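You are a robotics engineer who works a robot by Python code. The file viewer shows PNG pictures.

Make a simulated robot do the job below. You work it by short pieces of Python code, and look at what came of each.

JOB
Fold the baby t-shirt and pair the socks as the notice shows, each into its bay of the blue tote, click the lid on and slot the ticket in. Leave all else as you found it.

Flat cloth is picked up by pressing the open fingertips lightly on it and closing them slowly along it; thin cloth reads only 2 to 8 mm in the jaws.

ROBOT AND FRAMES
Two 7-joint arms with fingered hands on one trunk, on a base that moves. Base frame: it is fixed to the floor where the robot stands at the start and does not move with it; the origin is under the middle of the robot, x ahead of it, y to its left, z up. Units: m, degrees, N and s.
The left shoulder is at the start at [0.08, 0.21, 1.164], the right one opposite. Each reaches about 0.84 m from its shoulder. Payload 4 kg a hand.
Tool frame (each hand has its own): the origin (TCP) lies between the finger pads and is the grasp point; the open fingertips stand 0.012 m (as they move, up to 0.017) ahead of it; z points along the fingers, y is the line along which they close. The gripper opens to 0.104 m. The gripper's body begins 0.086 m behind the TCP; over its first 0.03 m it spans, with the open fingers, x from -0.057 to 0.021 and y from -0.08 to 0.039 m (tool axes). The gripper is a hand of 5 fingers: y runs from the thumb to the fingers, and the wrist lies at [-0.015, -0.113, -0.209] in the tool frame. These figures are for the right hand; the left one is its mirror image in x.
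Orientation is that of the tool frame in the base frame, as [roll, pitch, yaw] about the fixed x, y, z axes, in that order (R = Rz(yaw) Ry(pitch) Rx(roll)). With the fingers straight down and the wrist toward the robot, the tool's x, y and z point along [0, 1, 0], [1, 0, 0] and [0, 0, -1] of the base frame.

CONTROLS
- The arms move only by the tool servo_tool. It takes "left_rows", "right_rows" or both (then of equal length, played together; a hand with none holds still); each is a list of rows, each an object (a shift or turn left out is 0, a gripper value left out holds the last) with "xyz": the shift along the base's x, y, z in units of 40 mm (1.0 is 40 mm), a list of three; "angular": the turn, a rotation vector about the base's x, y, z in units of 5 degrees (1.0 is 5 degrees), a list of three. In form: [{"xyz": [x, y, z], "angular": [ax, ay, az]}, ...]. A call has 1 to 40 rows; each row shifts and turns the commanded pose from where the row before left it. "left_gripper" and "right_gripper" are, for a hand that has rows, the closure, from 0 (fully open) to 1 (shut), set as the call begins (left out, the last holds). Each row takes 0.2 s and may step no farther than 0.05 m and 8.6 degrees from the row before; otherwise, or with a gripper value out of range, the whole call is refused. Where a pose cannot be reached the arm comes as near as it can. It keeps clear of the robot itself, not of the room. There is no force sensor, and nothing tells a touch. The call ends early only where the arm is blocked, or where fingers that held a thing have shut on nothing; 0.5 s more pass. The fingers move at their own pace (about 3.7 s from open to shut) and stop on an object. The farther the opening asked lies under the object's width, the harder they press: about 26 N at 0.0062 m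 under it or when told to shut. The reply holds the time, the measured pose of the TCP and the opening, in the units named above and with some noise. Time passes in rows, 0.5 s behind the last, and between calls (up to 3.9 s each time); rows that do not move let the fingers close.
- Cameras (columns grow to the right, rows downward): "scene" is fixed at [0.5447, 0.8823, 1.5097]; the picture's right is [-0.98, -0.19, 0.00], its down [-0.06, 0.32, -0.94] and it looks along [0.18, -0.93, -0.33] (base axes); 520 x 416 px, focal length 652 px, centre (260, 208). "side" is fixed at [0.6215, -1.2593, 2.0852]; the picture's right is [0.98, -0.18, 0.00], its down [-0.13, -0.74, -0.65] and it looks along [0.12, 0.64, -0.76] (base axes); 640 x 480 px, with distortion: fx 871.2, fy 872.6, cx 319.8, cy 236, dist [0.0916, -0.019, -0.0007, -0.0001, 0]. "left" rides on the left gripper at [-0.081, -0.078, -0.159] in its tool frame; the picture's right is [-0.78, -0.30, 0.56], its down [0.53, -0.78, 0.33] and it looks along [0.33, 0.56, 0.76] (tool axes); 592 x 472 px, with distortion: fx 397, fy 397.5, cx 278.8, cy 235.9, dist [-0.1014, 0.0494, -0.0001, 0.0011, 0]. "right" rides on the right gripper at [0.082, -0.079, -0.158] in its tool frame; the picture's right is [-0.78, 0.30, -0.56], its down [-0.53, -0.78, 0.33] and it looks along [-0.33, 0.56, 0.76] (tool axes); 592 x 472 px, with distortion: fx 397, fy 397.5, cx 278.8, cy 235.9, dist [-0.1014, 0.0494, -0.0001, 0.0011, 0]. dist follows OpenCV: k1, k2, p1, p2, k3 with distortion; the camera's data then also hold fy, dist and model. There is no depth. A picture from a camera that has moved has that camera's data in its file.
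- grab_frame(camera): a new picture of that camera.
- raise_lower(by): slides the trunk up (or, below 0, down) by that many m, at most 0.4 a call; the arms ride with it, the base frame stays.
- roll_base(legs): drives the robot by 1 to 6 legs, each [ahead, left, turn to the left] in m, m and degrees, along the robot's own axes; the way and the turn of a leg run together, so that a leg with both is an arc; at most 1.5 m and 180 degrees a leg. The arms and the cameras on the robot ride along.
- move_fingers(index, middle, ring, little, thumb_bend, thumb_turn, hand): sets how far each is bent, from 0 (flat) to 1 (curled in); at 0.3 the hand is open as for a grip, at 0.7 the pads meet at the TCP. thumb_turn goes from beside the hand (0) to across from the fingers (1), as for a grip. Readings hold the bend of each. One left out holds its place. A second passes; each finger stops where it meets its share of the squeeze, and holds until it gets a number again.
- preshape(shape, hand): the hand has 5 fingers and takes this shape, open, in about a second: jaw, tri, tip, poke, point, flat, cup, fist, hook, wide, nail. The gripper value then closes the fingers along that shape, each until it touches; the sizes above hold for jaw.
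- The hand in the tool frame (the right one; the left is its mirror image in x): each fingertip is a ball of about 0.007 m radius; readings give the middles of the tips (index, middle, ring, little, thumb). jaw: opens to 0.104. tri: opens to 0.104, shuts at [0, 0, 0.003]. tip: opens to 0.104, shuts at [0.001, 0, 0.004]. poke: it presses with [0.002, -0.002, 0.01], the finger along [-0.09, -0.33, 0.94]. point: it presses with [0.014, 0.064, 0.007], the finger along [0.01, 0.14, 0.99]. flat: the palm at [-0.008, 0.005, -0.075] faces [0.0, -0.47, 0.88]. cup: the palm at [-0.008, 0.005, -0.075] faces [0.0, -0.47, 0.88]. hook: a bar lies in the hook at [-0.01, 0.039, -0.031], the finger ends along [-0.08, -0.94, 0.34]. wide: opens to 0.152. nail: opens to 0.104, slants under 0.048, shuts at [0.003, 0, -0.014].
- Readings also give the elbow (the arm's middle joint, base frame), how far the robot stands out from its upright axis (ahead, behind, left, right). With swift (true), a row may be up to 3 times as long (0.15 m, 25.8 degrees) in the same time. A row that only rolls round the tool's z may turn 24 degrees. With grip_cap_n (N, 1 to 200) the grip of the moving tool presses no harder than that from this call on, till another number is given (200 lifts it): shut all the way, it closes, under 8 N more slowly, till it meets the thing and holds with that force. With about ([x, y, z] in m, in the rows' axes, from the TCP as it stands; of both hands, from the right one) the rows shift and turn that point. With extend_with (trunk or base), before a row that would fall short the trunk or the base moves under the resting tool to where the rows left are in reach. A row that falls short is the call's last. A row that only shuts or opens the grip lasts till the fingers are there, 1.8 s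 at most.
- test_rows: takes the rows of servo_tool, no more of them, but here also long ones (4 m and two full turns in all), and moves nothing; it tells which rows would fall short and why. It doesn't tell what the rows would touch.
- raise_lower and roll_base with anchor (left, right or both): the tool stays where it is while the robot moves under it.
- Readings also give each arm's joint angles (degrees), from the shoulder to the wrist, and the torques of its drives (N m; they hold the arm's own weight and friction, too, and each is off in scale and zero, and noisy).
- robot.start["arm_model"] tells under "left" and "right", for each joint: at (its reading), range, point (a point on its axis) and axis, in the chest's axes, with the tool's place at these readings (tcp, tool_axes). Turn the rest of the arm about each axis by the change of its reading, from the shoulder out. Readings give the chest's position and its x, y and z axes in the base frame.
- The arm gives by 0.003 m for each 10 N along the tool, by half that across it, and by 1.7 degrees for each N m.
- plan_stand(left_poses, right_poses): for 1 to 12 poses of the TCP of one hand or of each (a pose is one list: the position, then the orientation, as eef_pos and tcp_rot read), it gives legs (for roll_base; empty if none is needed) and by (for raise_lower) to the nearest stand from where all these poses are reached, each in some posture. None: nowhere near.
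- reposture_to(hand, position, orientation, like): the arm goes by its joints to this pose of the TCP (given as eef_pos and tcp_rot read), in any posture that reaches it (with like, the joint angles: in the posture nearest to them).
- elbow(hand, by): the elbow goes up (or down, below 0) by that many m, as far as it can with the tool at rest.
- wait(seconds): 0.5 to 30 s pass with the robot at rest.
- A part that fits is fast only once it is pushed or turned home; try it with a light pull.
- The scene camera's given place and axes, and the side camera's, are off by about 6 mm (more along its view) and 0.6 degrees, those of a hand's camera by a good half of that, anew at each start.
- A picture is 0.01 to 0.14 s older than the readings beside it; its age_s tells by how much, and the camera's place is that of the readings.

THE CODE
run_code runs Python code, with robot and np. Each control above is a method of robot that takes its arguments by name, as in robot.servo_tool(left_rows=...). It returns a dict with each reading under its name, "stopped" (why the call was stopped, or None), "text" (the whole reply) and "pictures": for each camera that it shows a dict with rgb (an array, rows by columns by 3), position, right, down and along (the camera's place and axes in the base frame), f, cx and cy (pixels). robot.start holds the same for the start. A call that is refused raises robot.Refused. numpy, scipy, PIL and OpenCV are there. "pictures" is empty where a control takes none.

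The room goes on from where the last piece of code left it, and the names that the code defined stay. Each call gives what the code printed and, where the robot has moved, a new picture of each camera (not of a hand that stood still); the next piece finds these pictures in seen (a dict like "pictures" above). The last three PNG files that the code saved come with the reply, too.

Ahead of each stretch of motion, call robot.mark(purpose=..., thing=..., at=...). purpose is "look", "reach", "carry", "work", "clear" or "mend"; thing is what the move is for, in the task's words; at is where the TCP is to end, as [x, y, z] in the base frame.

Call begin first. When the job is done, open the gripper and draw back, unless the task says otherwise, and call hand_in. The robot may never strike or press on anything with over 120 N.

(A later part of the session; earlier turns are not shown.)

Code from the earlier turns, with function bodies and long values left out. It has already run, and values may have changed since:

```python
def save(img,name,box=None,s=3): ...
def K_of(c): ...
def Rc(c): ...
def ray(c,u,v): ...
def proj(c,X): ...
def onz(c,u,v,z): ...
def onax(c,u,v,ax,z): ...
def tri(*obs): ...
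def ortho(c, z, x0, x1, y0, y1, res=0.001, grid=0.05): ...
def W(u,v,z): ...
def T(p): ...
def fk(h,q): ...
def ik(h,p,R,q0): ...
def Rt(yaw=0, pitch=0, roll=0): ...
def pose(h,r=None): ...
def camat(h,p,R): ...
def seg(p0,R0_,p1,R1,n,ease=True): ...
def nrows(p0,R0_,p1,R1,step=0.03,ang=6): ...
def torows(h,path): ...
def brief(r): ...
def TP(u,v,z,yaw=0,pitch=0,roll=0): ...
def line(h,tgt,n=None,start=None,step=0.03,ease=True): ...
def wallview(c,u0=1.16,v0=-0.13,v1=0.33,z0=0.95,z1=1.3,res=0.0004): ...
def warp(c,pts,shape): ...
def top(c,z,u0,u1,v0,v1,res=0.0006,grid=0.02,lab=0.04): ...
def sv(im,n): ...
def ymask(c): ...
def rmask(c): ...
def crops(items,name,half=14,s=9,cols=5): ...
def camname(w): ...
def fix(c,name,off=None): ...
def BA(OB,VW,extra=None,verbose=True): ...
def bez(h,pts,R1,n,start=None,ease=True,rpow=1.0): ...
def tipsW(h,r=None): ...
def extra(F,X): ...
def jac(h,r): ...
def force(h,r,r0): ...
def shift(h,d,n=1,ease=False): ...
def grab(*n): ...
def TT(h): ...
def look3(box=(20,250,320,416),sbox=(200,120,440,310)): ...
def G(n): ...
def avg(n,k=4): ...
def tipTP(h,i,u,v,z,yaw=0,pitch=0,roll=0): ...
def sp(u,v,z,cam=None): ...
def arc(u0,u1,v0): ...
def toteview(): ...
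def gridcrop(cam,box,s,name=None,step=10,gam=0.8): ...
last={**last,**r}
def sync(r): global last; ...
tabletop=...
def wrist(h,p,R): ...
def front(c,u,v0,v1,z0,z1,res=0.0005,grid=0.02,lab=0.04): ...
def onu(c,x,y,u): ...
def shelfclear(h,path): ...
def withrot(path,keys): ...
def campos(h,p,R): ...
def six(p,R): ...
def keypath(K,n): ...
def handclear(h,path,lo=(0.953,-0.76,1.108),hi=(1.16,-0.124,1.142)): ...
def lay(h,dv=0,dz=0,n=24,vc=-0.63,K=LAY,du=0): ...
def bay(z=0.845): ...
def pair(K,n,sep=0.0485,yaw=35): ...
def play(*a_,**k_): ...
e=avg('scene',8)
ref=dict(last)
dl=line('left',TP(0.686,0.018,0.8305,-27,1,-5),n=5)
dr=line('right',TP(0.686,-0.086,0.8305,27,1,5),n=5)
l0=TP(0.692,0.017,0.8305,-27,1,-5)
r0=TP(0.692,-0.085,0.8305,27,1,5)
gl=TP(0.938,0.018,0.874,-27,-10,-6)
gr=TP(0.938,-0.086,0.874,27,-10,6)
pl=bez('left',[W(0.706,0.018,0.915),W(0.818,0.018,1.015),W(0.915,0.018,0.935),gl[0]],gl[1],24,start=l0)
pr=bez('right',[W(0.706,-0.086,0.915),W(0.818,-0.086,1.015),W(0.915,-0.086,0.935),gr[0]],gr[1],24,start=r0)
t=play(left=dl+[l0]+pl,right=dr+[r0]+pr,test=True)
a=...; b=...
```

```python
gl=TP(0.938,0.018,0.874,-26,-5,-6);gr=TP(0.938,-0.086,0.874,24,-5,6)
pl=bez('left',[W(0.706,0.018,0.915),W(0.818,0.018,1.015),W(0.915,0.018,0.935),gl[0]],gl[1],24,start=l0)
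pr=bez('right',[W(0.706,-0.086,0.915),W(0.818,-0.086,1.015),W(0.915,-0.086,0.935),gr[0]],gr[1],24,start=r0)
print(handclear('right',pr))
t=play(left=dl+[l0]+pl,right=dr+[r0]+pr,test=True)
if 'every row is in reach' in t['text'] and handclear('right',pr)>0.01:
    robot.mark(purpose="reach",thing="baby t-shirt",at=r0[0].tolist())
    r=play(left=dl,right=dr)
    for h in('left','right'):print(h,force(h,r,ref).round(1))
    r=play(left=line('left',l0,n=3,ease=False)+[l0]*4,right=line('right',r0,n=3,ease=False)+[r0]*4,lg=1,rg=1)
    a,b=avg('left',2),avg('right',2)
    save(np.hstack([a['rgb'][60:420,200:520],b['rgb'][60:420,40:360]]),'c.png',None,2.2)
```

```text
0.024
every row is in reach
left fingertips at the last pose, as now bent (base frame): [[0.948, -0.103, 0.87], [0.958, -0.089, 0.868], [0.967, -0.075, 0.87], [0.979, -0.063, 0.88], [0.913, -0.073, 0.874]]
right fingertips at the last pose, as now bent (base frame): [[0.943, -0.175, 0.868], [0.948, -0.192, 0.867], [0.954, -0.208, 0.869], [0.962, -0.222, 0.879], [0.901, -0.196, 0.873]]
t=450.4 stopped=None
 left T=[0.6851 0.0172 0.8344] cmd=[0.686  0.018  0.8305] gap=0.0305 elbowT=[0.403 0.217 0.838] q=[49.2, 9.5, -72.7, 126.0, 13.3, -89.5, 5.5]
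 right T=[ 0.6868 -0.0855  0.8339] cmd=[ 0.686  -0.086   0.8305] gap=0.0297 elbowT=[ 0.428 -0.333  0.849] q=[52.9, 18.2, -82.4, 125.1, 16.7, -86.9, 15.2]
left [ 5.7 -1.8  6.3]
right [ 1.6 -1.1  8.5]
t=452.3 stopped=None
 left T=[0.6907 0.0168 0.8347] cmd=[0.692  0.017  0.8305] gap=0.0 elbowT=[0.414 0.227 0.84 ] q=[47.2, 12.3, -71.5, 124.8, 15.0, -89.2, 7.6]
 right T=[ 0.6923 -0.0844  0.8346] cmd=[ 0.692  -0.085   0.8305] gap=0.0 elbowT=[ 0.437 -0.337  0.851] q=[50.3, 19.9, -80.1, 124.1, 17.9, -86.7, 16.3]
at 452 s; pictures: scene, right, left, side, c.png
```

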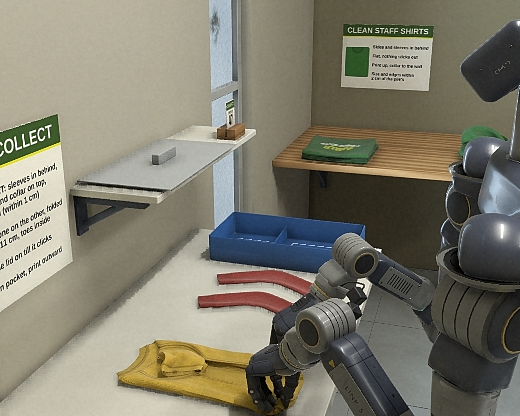

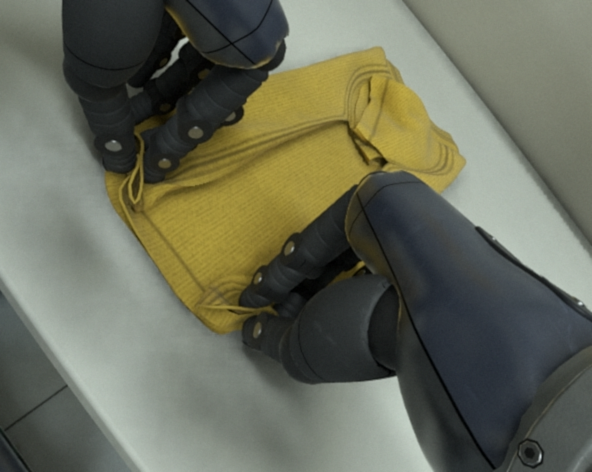

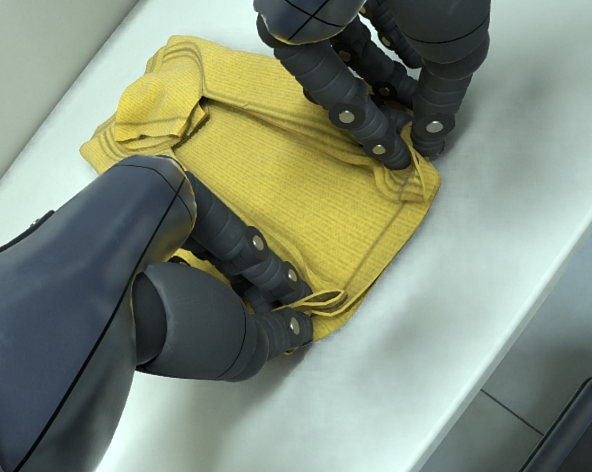

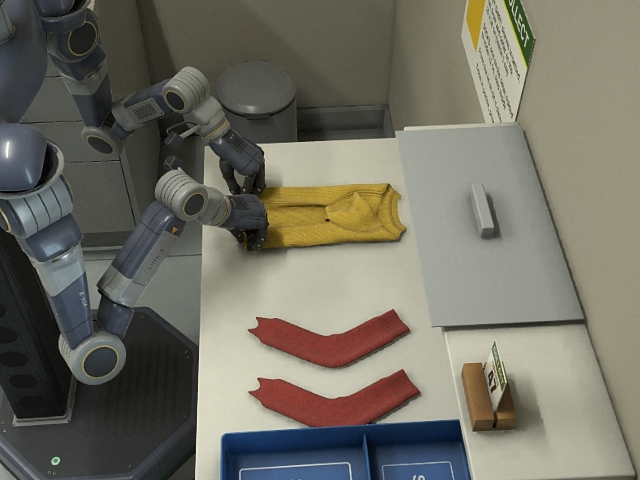

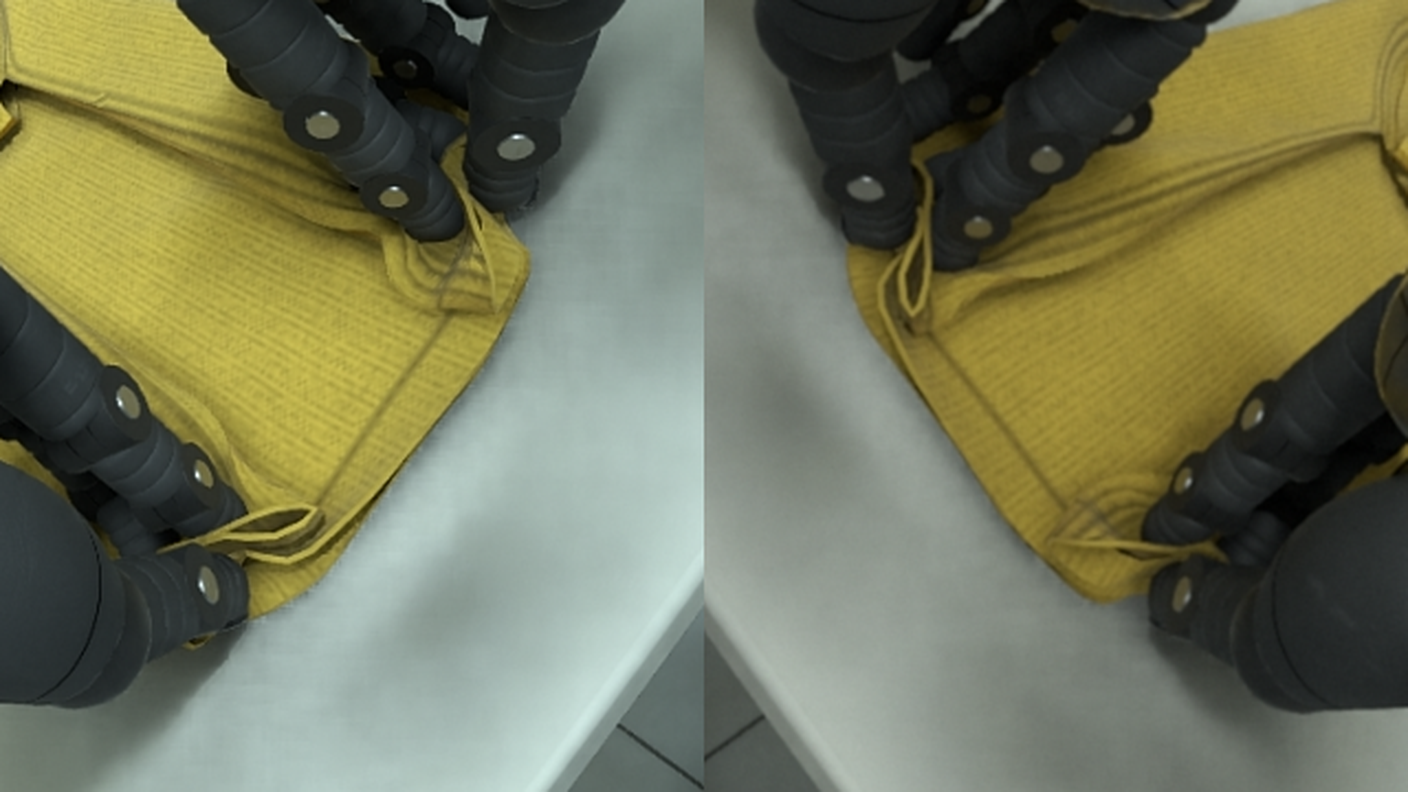

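```python
robot.mark(purpose="work",thing="baby t-shirt",at=gr[0].tolist())
r=play(left=pl[:6],right=pr[:6])
a,b=avg('left',2),avg('right',2);e=avg('scene',4)
save(np.hstack([a['rgb'][60:420,200:520],b['rgb'][60:420,40:360]]),'c.png',None,2.2)
save(e['rgb'],'b.png',(200,320,330,416),8)
```

```text
t=454.8 stopped=None
 left T=[0.7225 0.0177 0.8954] cmd=[0.7228 0.0176 0.8957] gap=0.0 elbowT=[0.522 0.269 0.883] q=[30.5, 35.1, -56.1, 121.5, 30.9, -98.5, 22.0]
 right T=[ 0.7233 -0.0855  0.895 ] cmd=[ 0.7228 -0.0856  0.8957] gap=0.0 elbowT=[ 0.532 -0.358  0.894] q=[31.8, 38.5, -60.9, 121.0, 32.0, -96.3, 26.6]
at 455 s; pictures: scene, right, left, side, c.png, b.png
```

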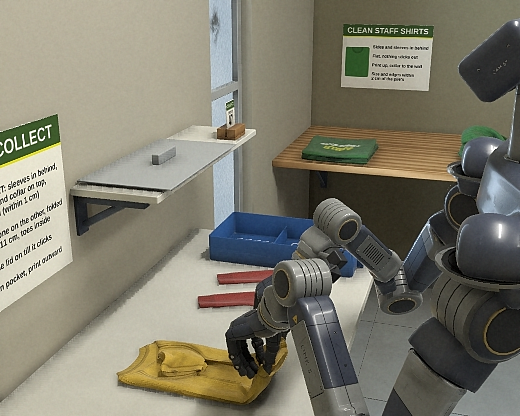

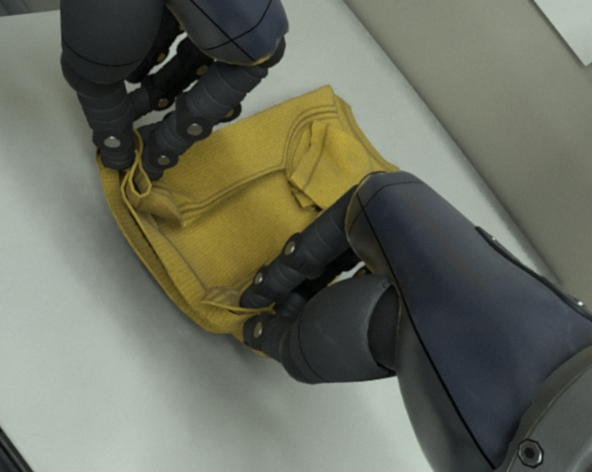

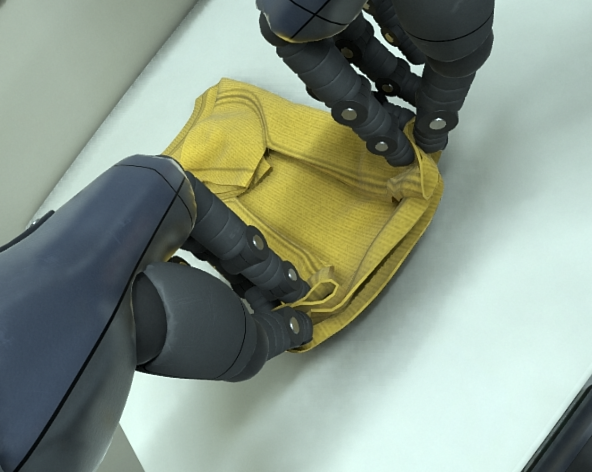

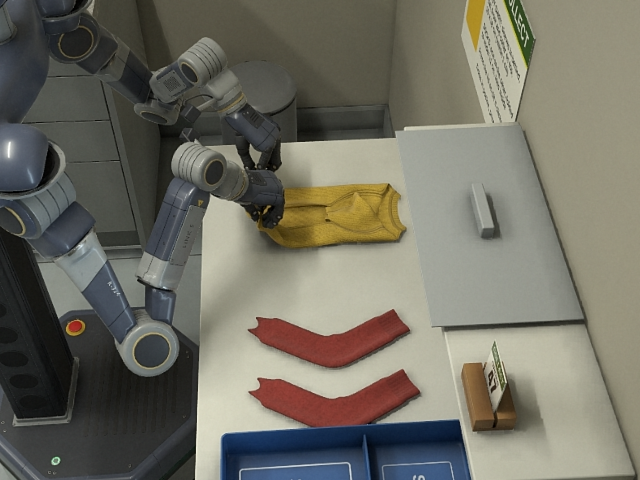

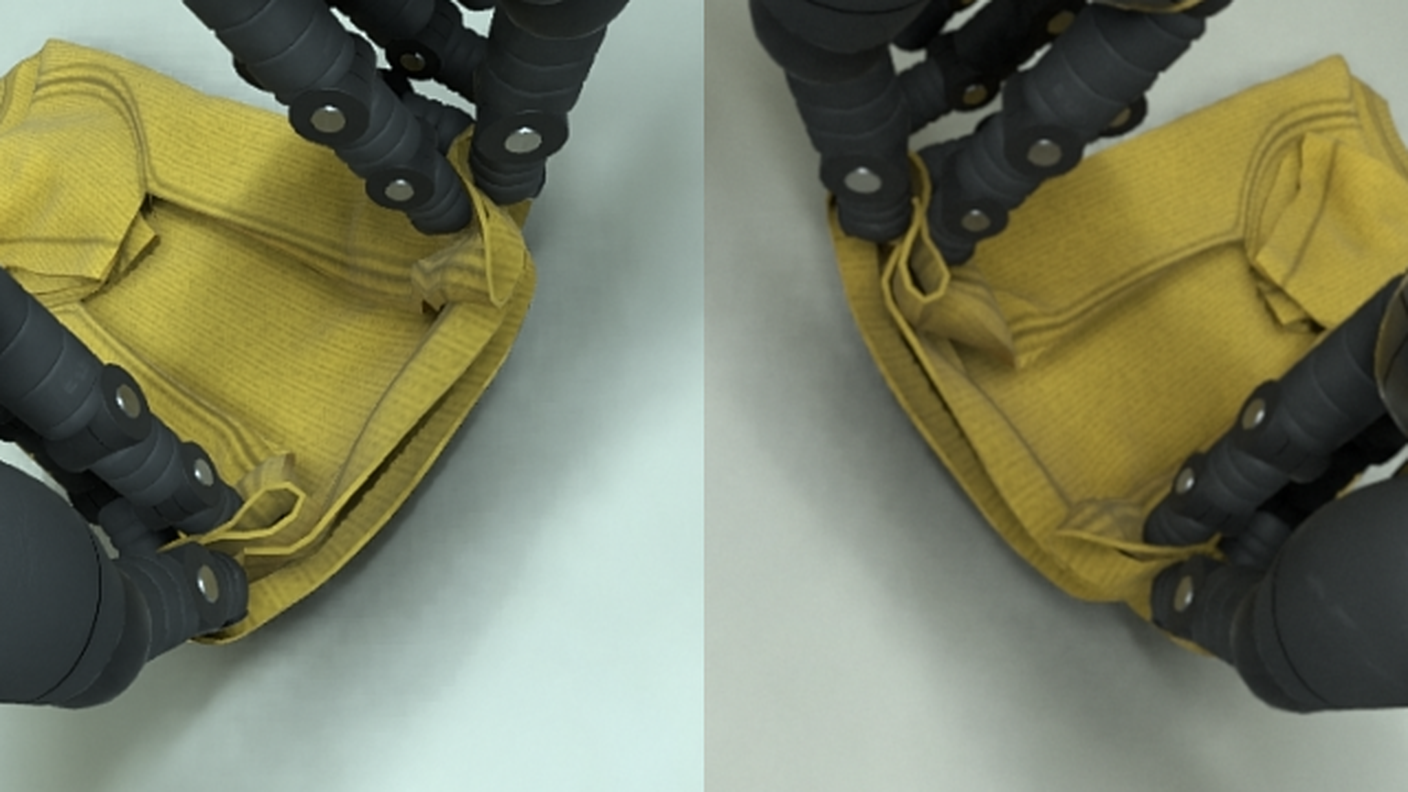

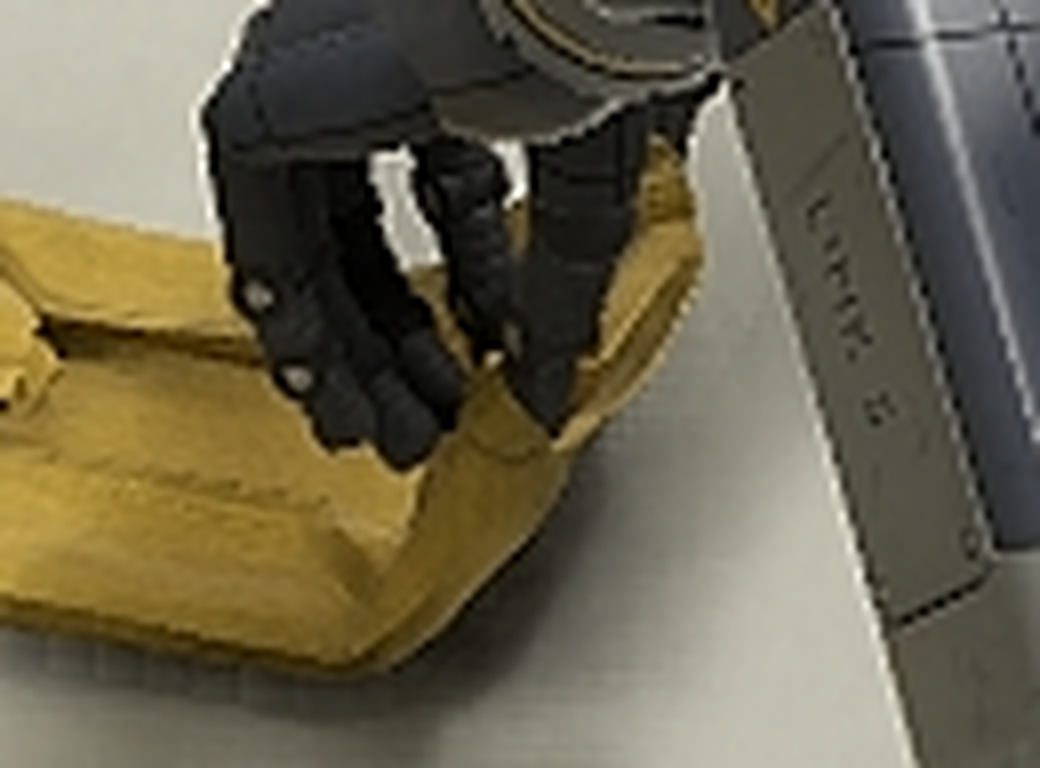

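```python
r=play(left=pl[6:],right=pr[6:])
a,b,d=tabletop(0.832)
```

```text
t=459.6 stopped=None
 left T=[0.9368 0.0168 0.8755] cmd=[0.938 0.018 0.874] gap=0.0 elbowT=[0.634 0.241 0.974] q=[12.8, 60.5, -44.6, 64.9, 43.9, -78.4, 5.8]
 right T=[ 0.9387 -0.0851  0.8737] cmd=[ 0.938 -0.086  0.874] gap=0.0 elbowT=[ 0.636 -0.321  0.978] q=[13.1, 61.4, -48.3, 65.4, 44.1, -76.3, 10.2]
at 460 s; pictures: scene, right, left, side, c.png, a.png, b.png
```

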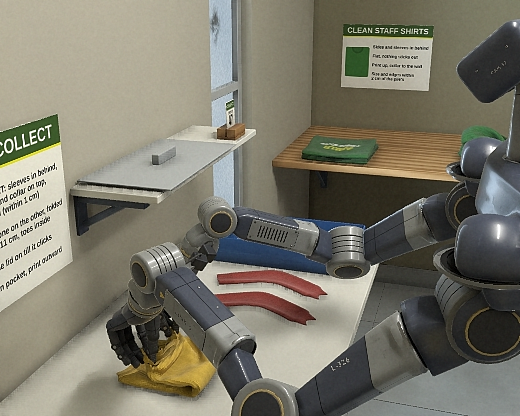

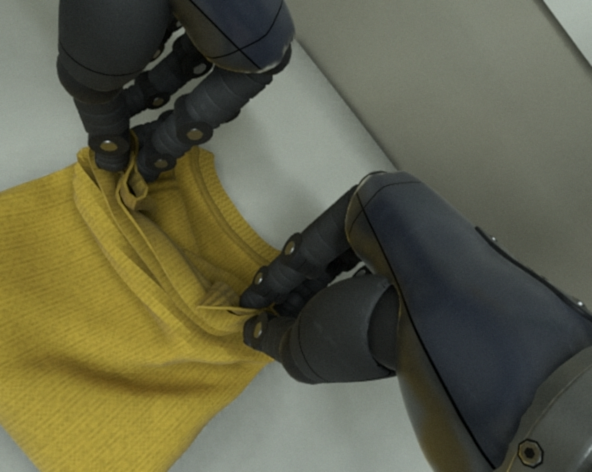

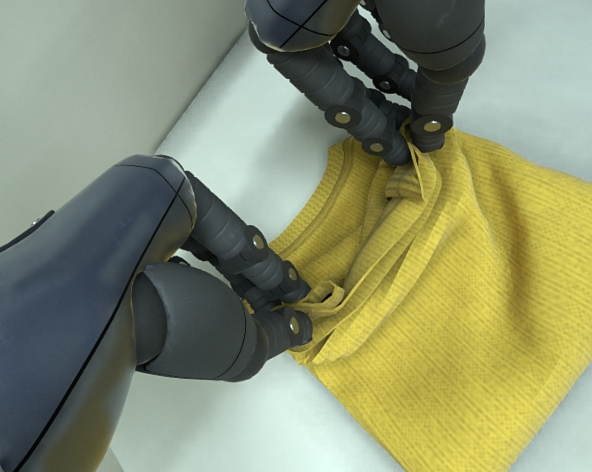

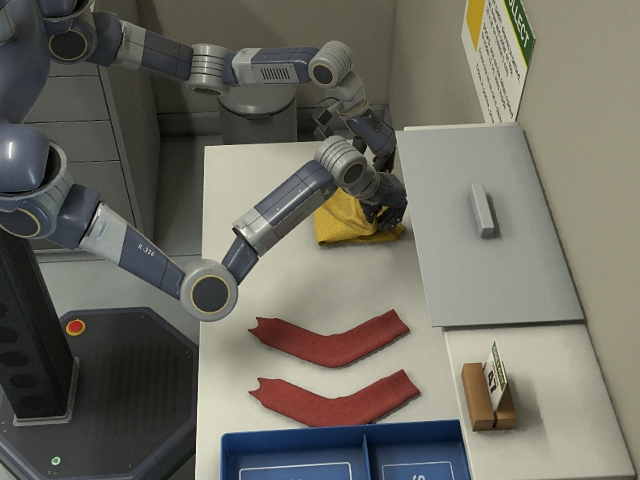

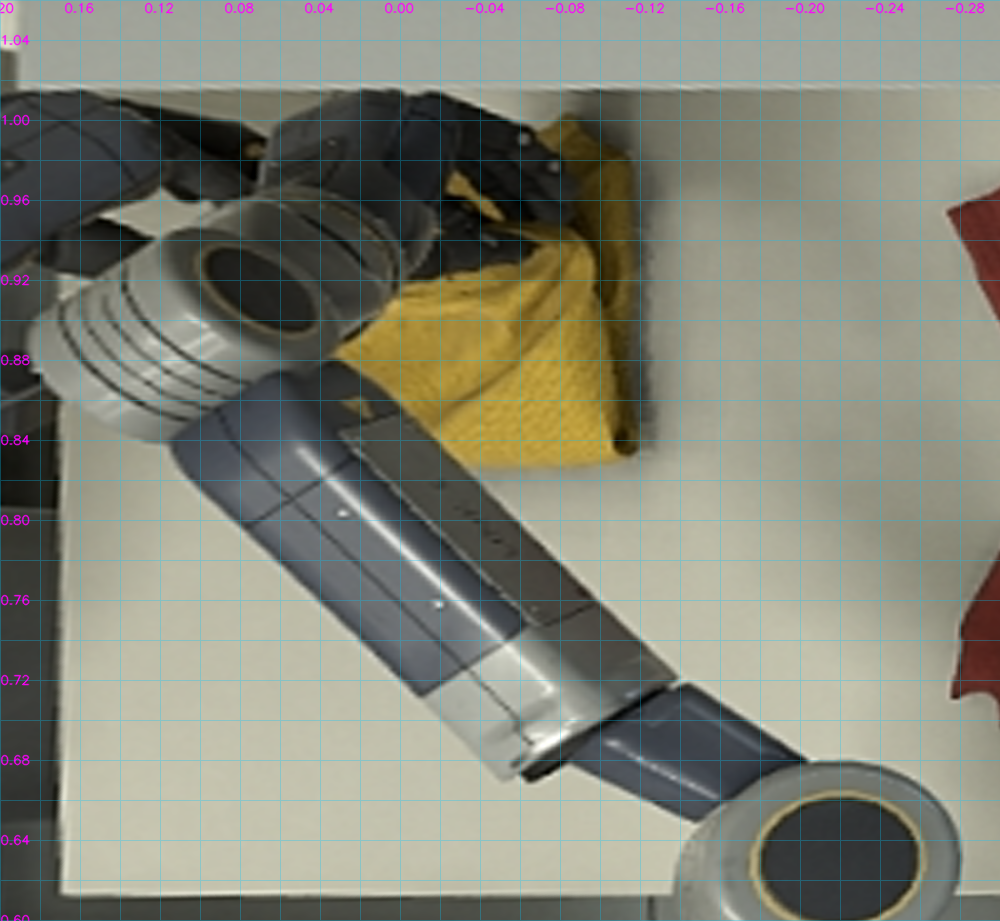

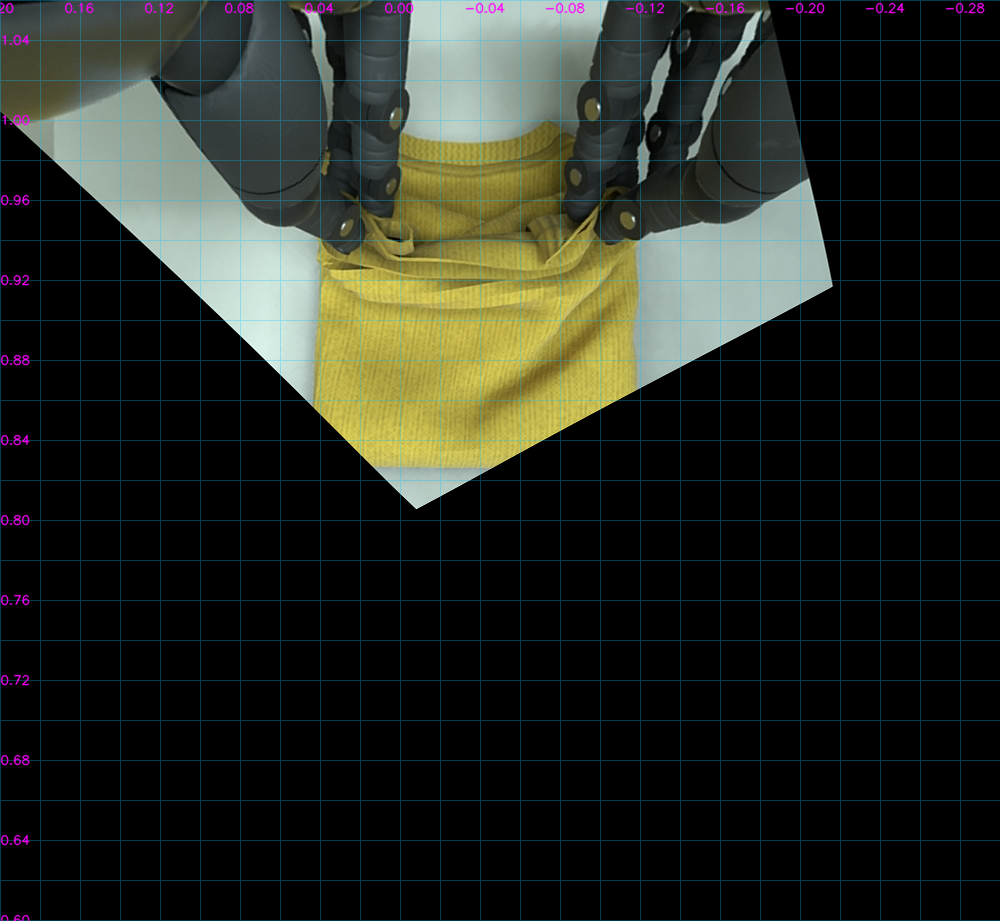

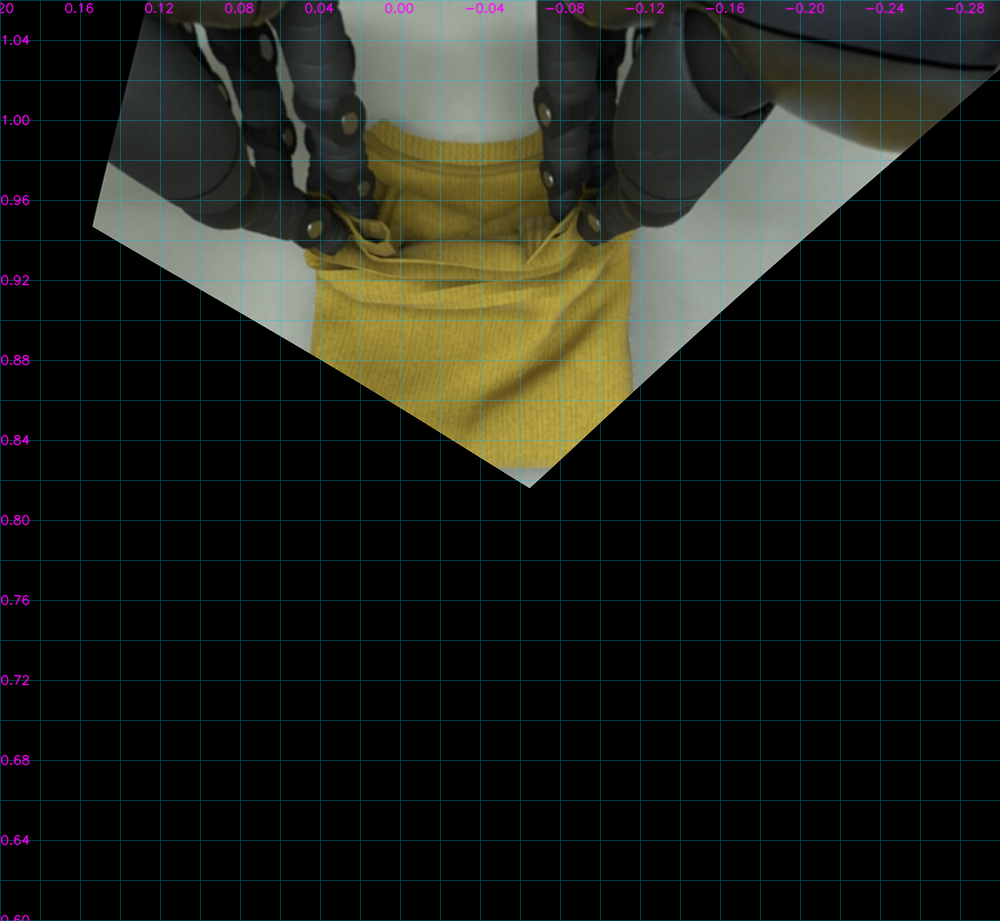

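```python
l1=TP(0.954,0.018,0.866,-26,-3,-6);r1=TP(0.954,-0.085,0.866,24,-3,6)
l2=TP(0.972,0.012,0.865,-26,2,-6);r2=TP(0.972,-0.080,0.865,24,3,6)
l3=TP(1.008,0.010,0.864,-26,8,-6);r3=TP(1.008,-0.078,0.864,24,9,6)
pl=line('left',l1,n=4,ease=False);pr=line('right',r1,n=4,ease=False)
l2=TP(0.972,0.016,0.865,-26,2,-6);r2=TP(0.972,-0.083,0.865,24,3,6)
l3=TP(1.008,0.015,0.864,-26,8,-6);r3=TP(1.008,-0.083,0.864,24,9,6)
pl2=line('left',l2,n=5,start=l1,ease=False)+line('left',l3,n=6,start=l2,ease=False)
pr2=line('right',r2,n=5,start=r1,ease=False)+line('right',r3,n=6,start=r2,ease=False)
print(handclear('right',pr+pr2),campos('left',*l3),campos('right',*r3))
t=play(left=pl+pl2,right=pr+pr2,test=True)
if 'every row is in reach' in t['text'] and handclear('right',pr+pr2)>0.01:
    robot.mark(purpose="work",thing="baby t-shirt",at=r3[0].tolist())
    r=play(left=pl,right=pr)
    a,b=avg('left',2),avg('right',2);d=avg('side',3);e=avg('scene',4)
    sv(np.hstack([top(a,0.835,0.80,1.06,-0.15,0.07,res=0.00035),top(b,0.835,0.80,1.06,-0.15,0.07,res=0.00035)]),'a.png')
    sv(top(d,0.835,0.80,1.06,-0.17,0.07,res=0.00035),'b.png');save(e['rgb'],'c.png',(100,310,230,410),8)
```

```text
0.021 [ 0.8901 -0.0001  1.0183] [ 0.8879 -0.0638  1.0166]
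every row is in reach
left fingertips at the last pose, as now bent (base frame): [[1.003, -0.106, 0.861], [1.013, -0.091, 0.861], [1.016, -0.072, 0.862], [1.026, -0.06, 0.872], [0.995, -0.092, 0.859]]
right fingertips at the last pose, as now bent (base frame): [[0.997, -0.186, 0.86], [1.004, -0.203, 0.86], [1.002, -0.22, 0.86], [1.006, -0.236, 0.872], [0.987, -0.196, 0.859]]
t=461.1 stopped=None
 left T=[0.9533 0.0177 0.8672] cmd=[0.954 0.018 0.866] gap=0.0 elbowT=[0.633 0.239 0.972] q=[12.2, 60.2, -44.1, 61.9, 43.5, -74.1, 3.7]
 right T=[ 0.9541 -0.0849  0.8661] cmd=[ 0.954 -0.085  0.866] gap=0.0 elbowT=[ 0.637 -0.317  0.978] q=[12.2, 61.3, -47.7, 61.9, 43.9, -72.6, 8.5]
at 461 s; pictures: scene, right, left, side, a.png, b.png, c.png
```

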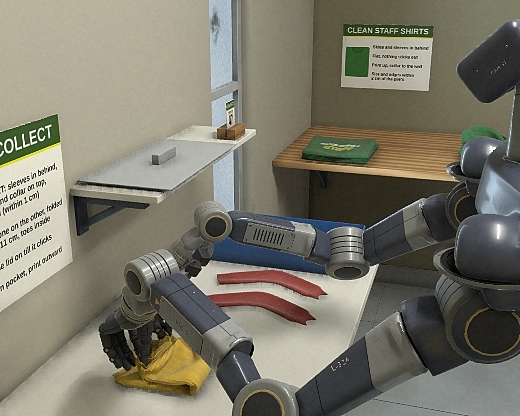

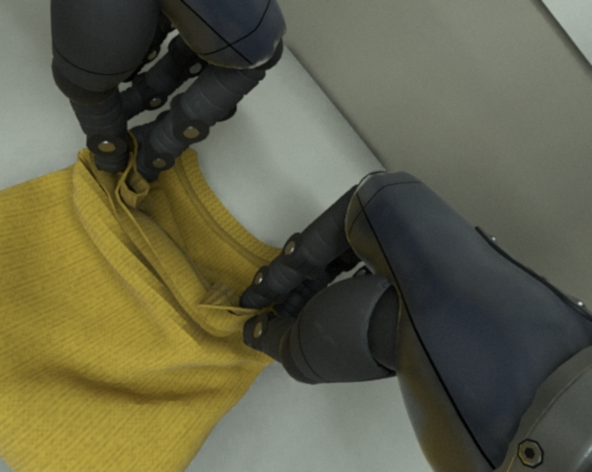

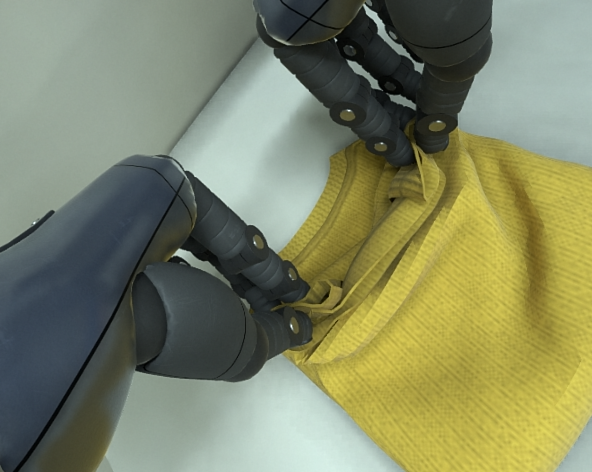

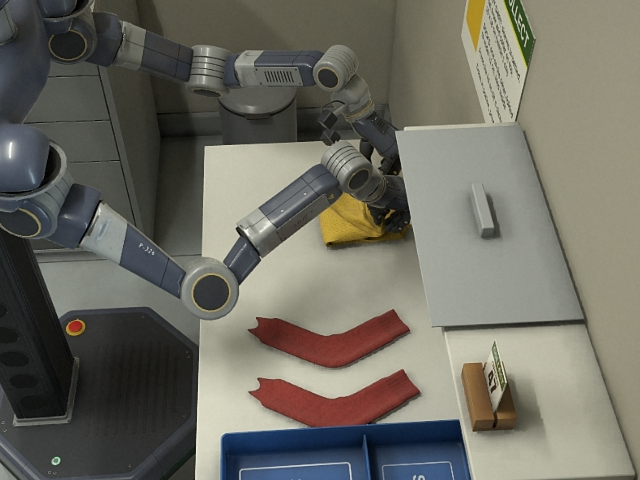

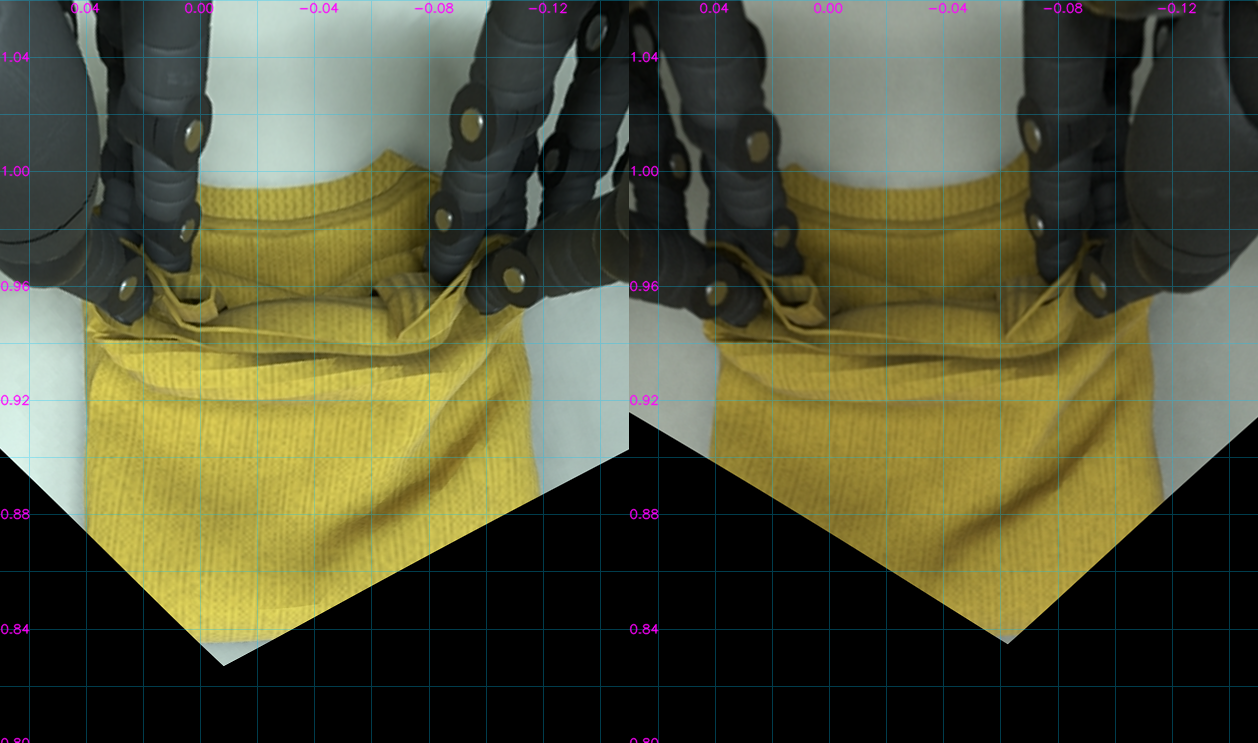

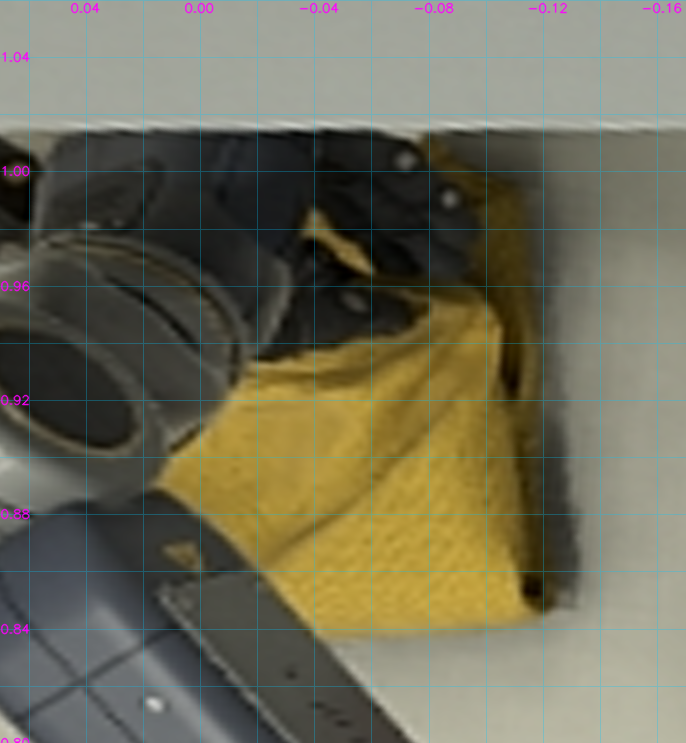

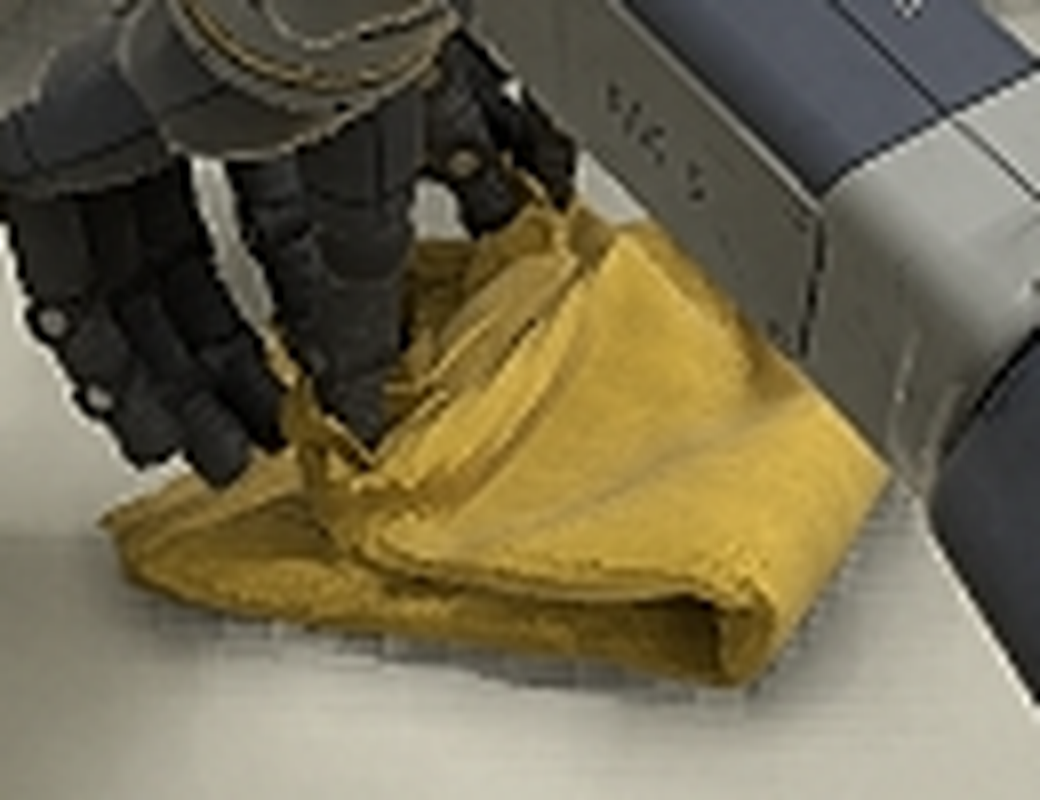

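```python
l0=TP(0.686,0.016,0.845,-32,8,-2);r0=TP(0.686,-0.081,0.845,32,8,2)
pl=bez('left',[W(0.925,0.018,0.935),W(0.815,0.018,1.02),W(0.695,0.017,0.925),l0[0]],l0[1],22)
pr=bez('right',[W(0.925,-0.085,0.935),W(0.815,-0.083,1.02),W(0.695,-0.081,0.925),r0[0]],r0[1],22)
pr=withrot(pr,[(0,24,-3,6),(0.3,25,3,6),(0.7,30,6,3),(1,33,8,2)]);pl=withrot(pl,[(0,-26,-3,-6),(0.3,-27,3,-6),(0.7,-31,6,-3),(1,-33,8,-2)])
print(handclear('right',pr),[round(float(np.hypot(*(T(p)[[0,2]]-[0.838,0.826]))),3) for p,R in pl])
print([round(float(np.linalg.norm(campos('left',*x)-campos('right',*y))),3) for x,y in zip(pl,pr)])
t=play(left=pl,right=pr,test=True)
if 'every row is in reach' in t['text'] and handclear('right',pr)>0.01:
    robot.mark(purpose="mend",thing="baby t-shirt",at=r0[0].tolist())
    r=play(left=pl,right=pr)
    a,b,d=tabletop(0.828)
```

```text
0.026 [0.122, 0.122, 0.121, 0.12, 0.12, 0.12, 0.121, 0.123, 0.125, 0.128, 0.131, 0.134, 0.137, 0.14, 0.142, 0.145, 0.148, 0.15, 0.151, 0.153, 0.153, 0.153]
[0.048, 0.051, 0.053, 0.056, 0.058, 0.06, 0.062, 0.063, 0.064, 0.064, 0.065, 0.065, 0.065, 0.066, 0.067, 0.068, 0.07, 0.071, 0.072, 0.074, 0.075, 0.077]
every row is in reach
left fingertips at the last pose, as now bent (base frame): [[0.683, -0.069, 0.842], [0.694, -0.056, 0.843], [0.7, -0.038, 0.845], [0.71, -0.027, 0.856], [0.676, -0.055, 0.84]]
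right fingertips at the last pose, as now bent (base frame): [[0.676, -0.148, 0.841], [0.686, -0.163, 0.842], [0.687, -0.181, 0.843], [0.693, -0.195, 0.856], [0.668, -0.16, 0.841]]
t=466.4 stopped=None
 left T=[0.6854 0.0155 0.8461] cmd=[0.686 0.016 0.845] gap=0.0 elbowT=[0.366 0.172 0.834] q=[54.7, -1.3, -72.2, 129.4, 11.3, -85.8, -11.7]
 right T=[ 0.6871 -0.0804  0.8446] cmd=[ 0.686 -0.081  0.845] gap=0.0 elbowT=[ 0.396 -0.314  0.84 ] q=[66.3, 12.0, -93.1, 128.4, 14.3, -81.5, 3.5]
at 466 s; pictures: scene, right, left, side, c.png, a.png, b.png
```

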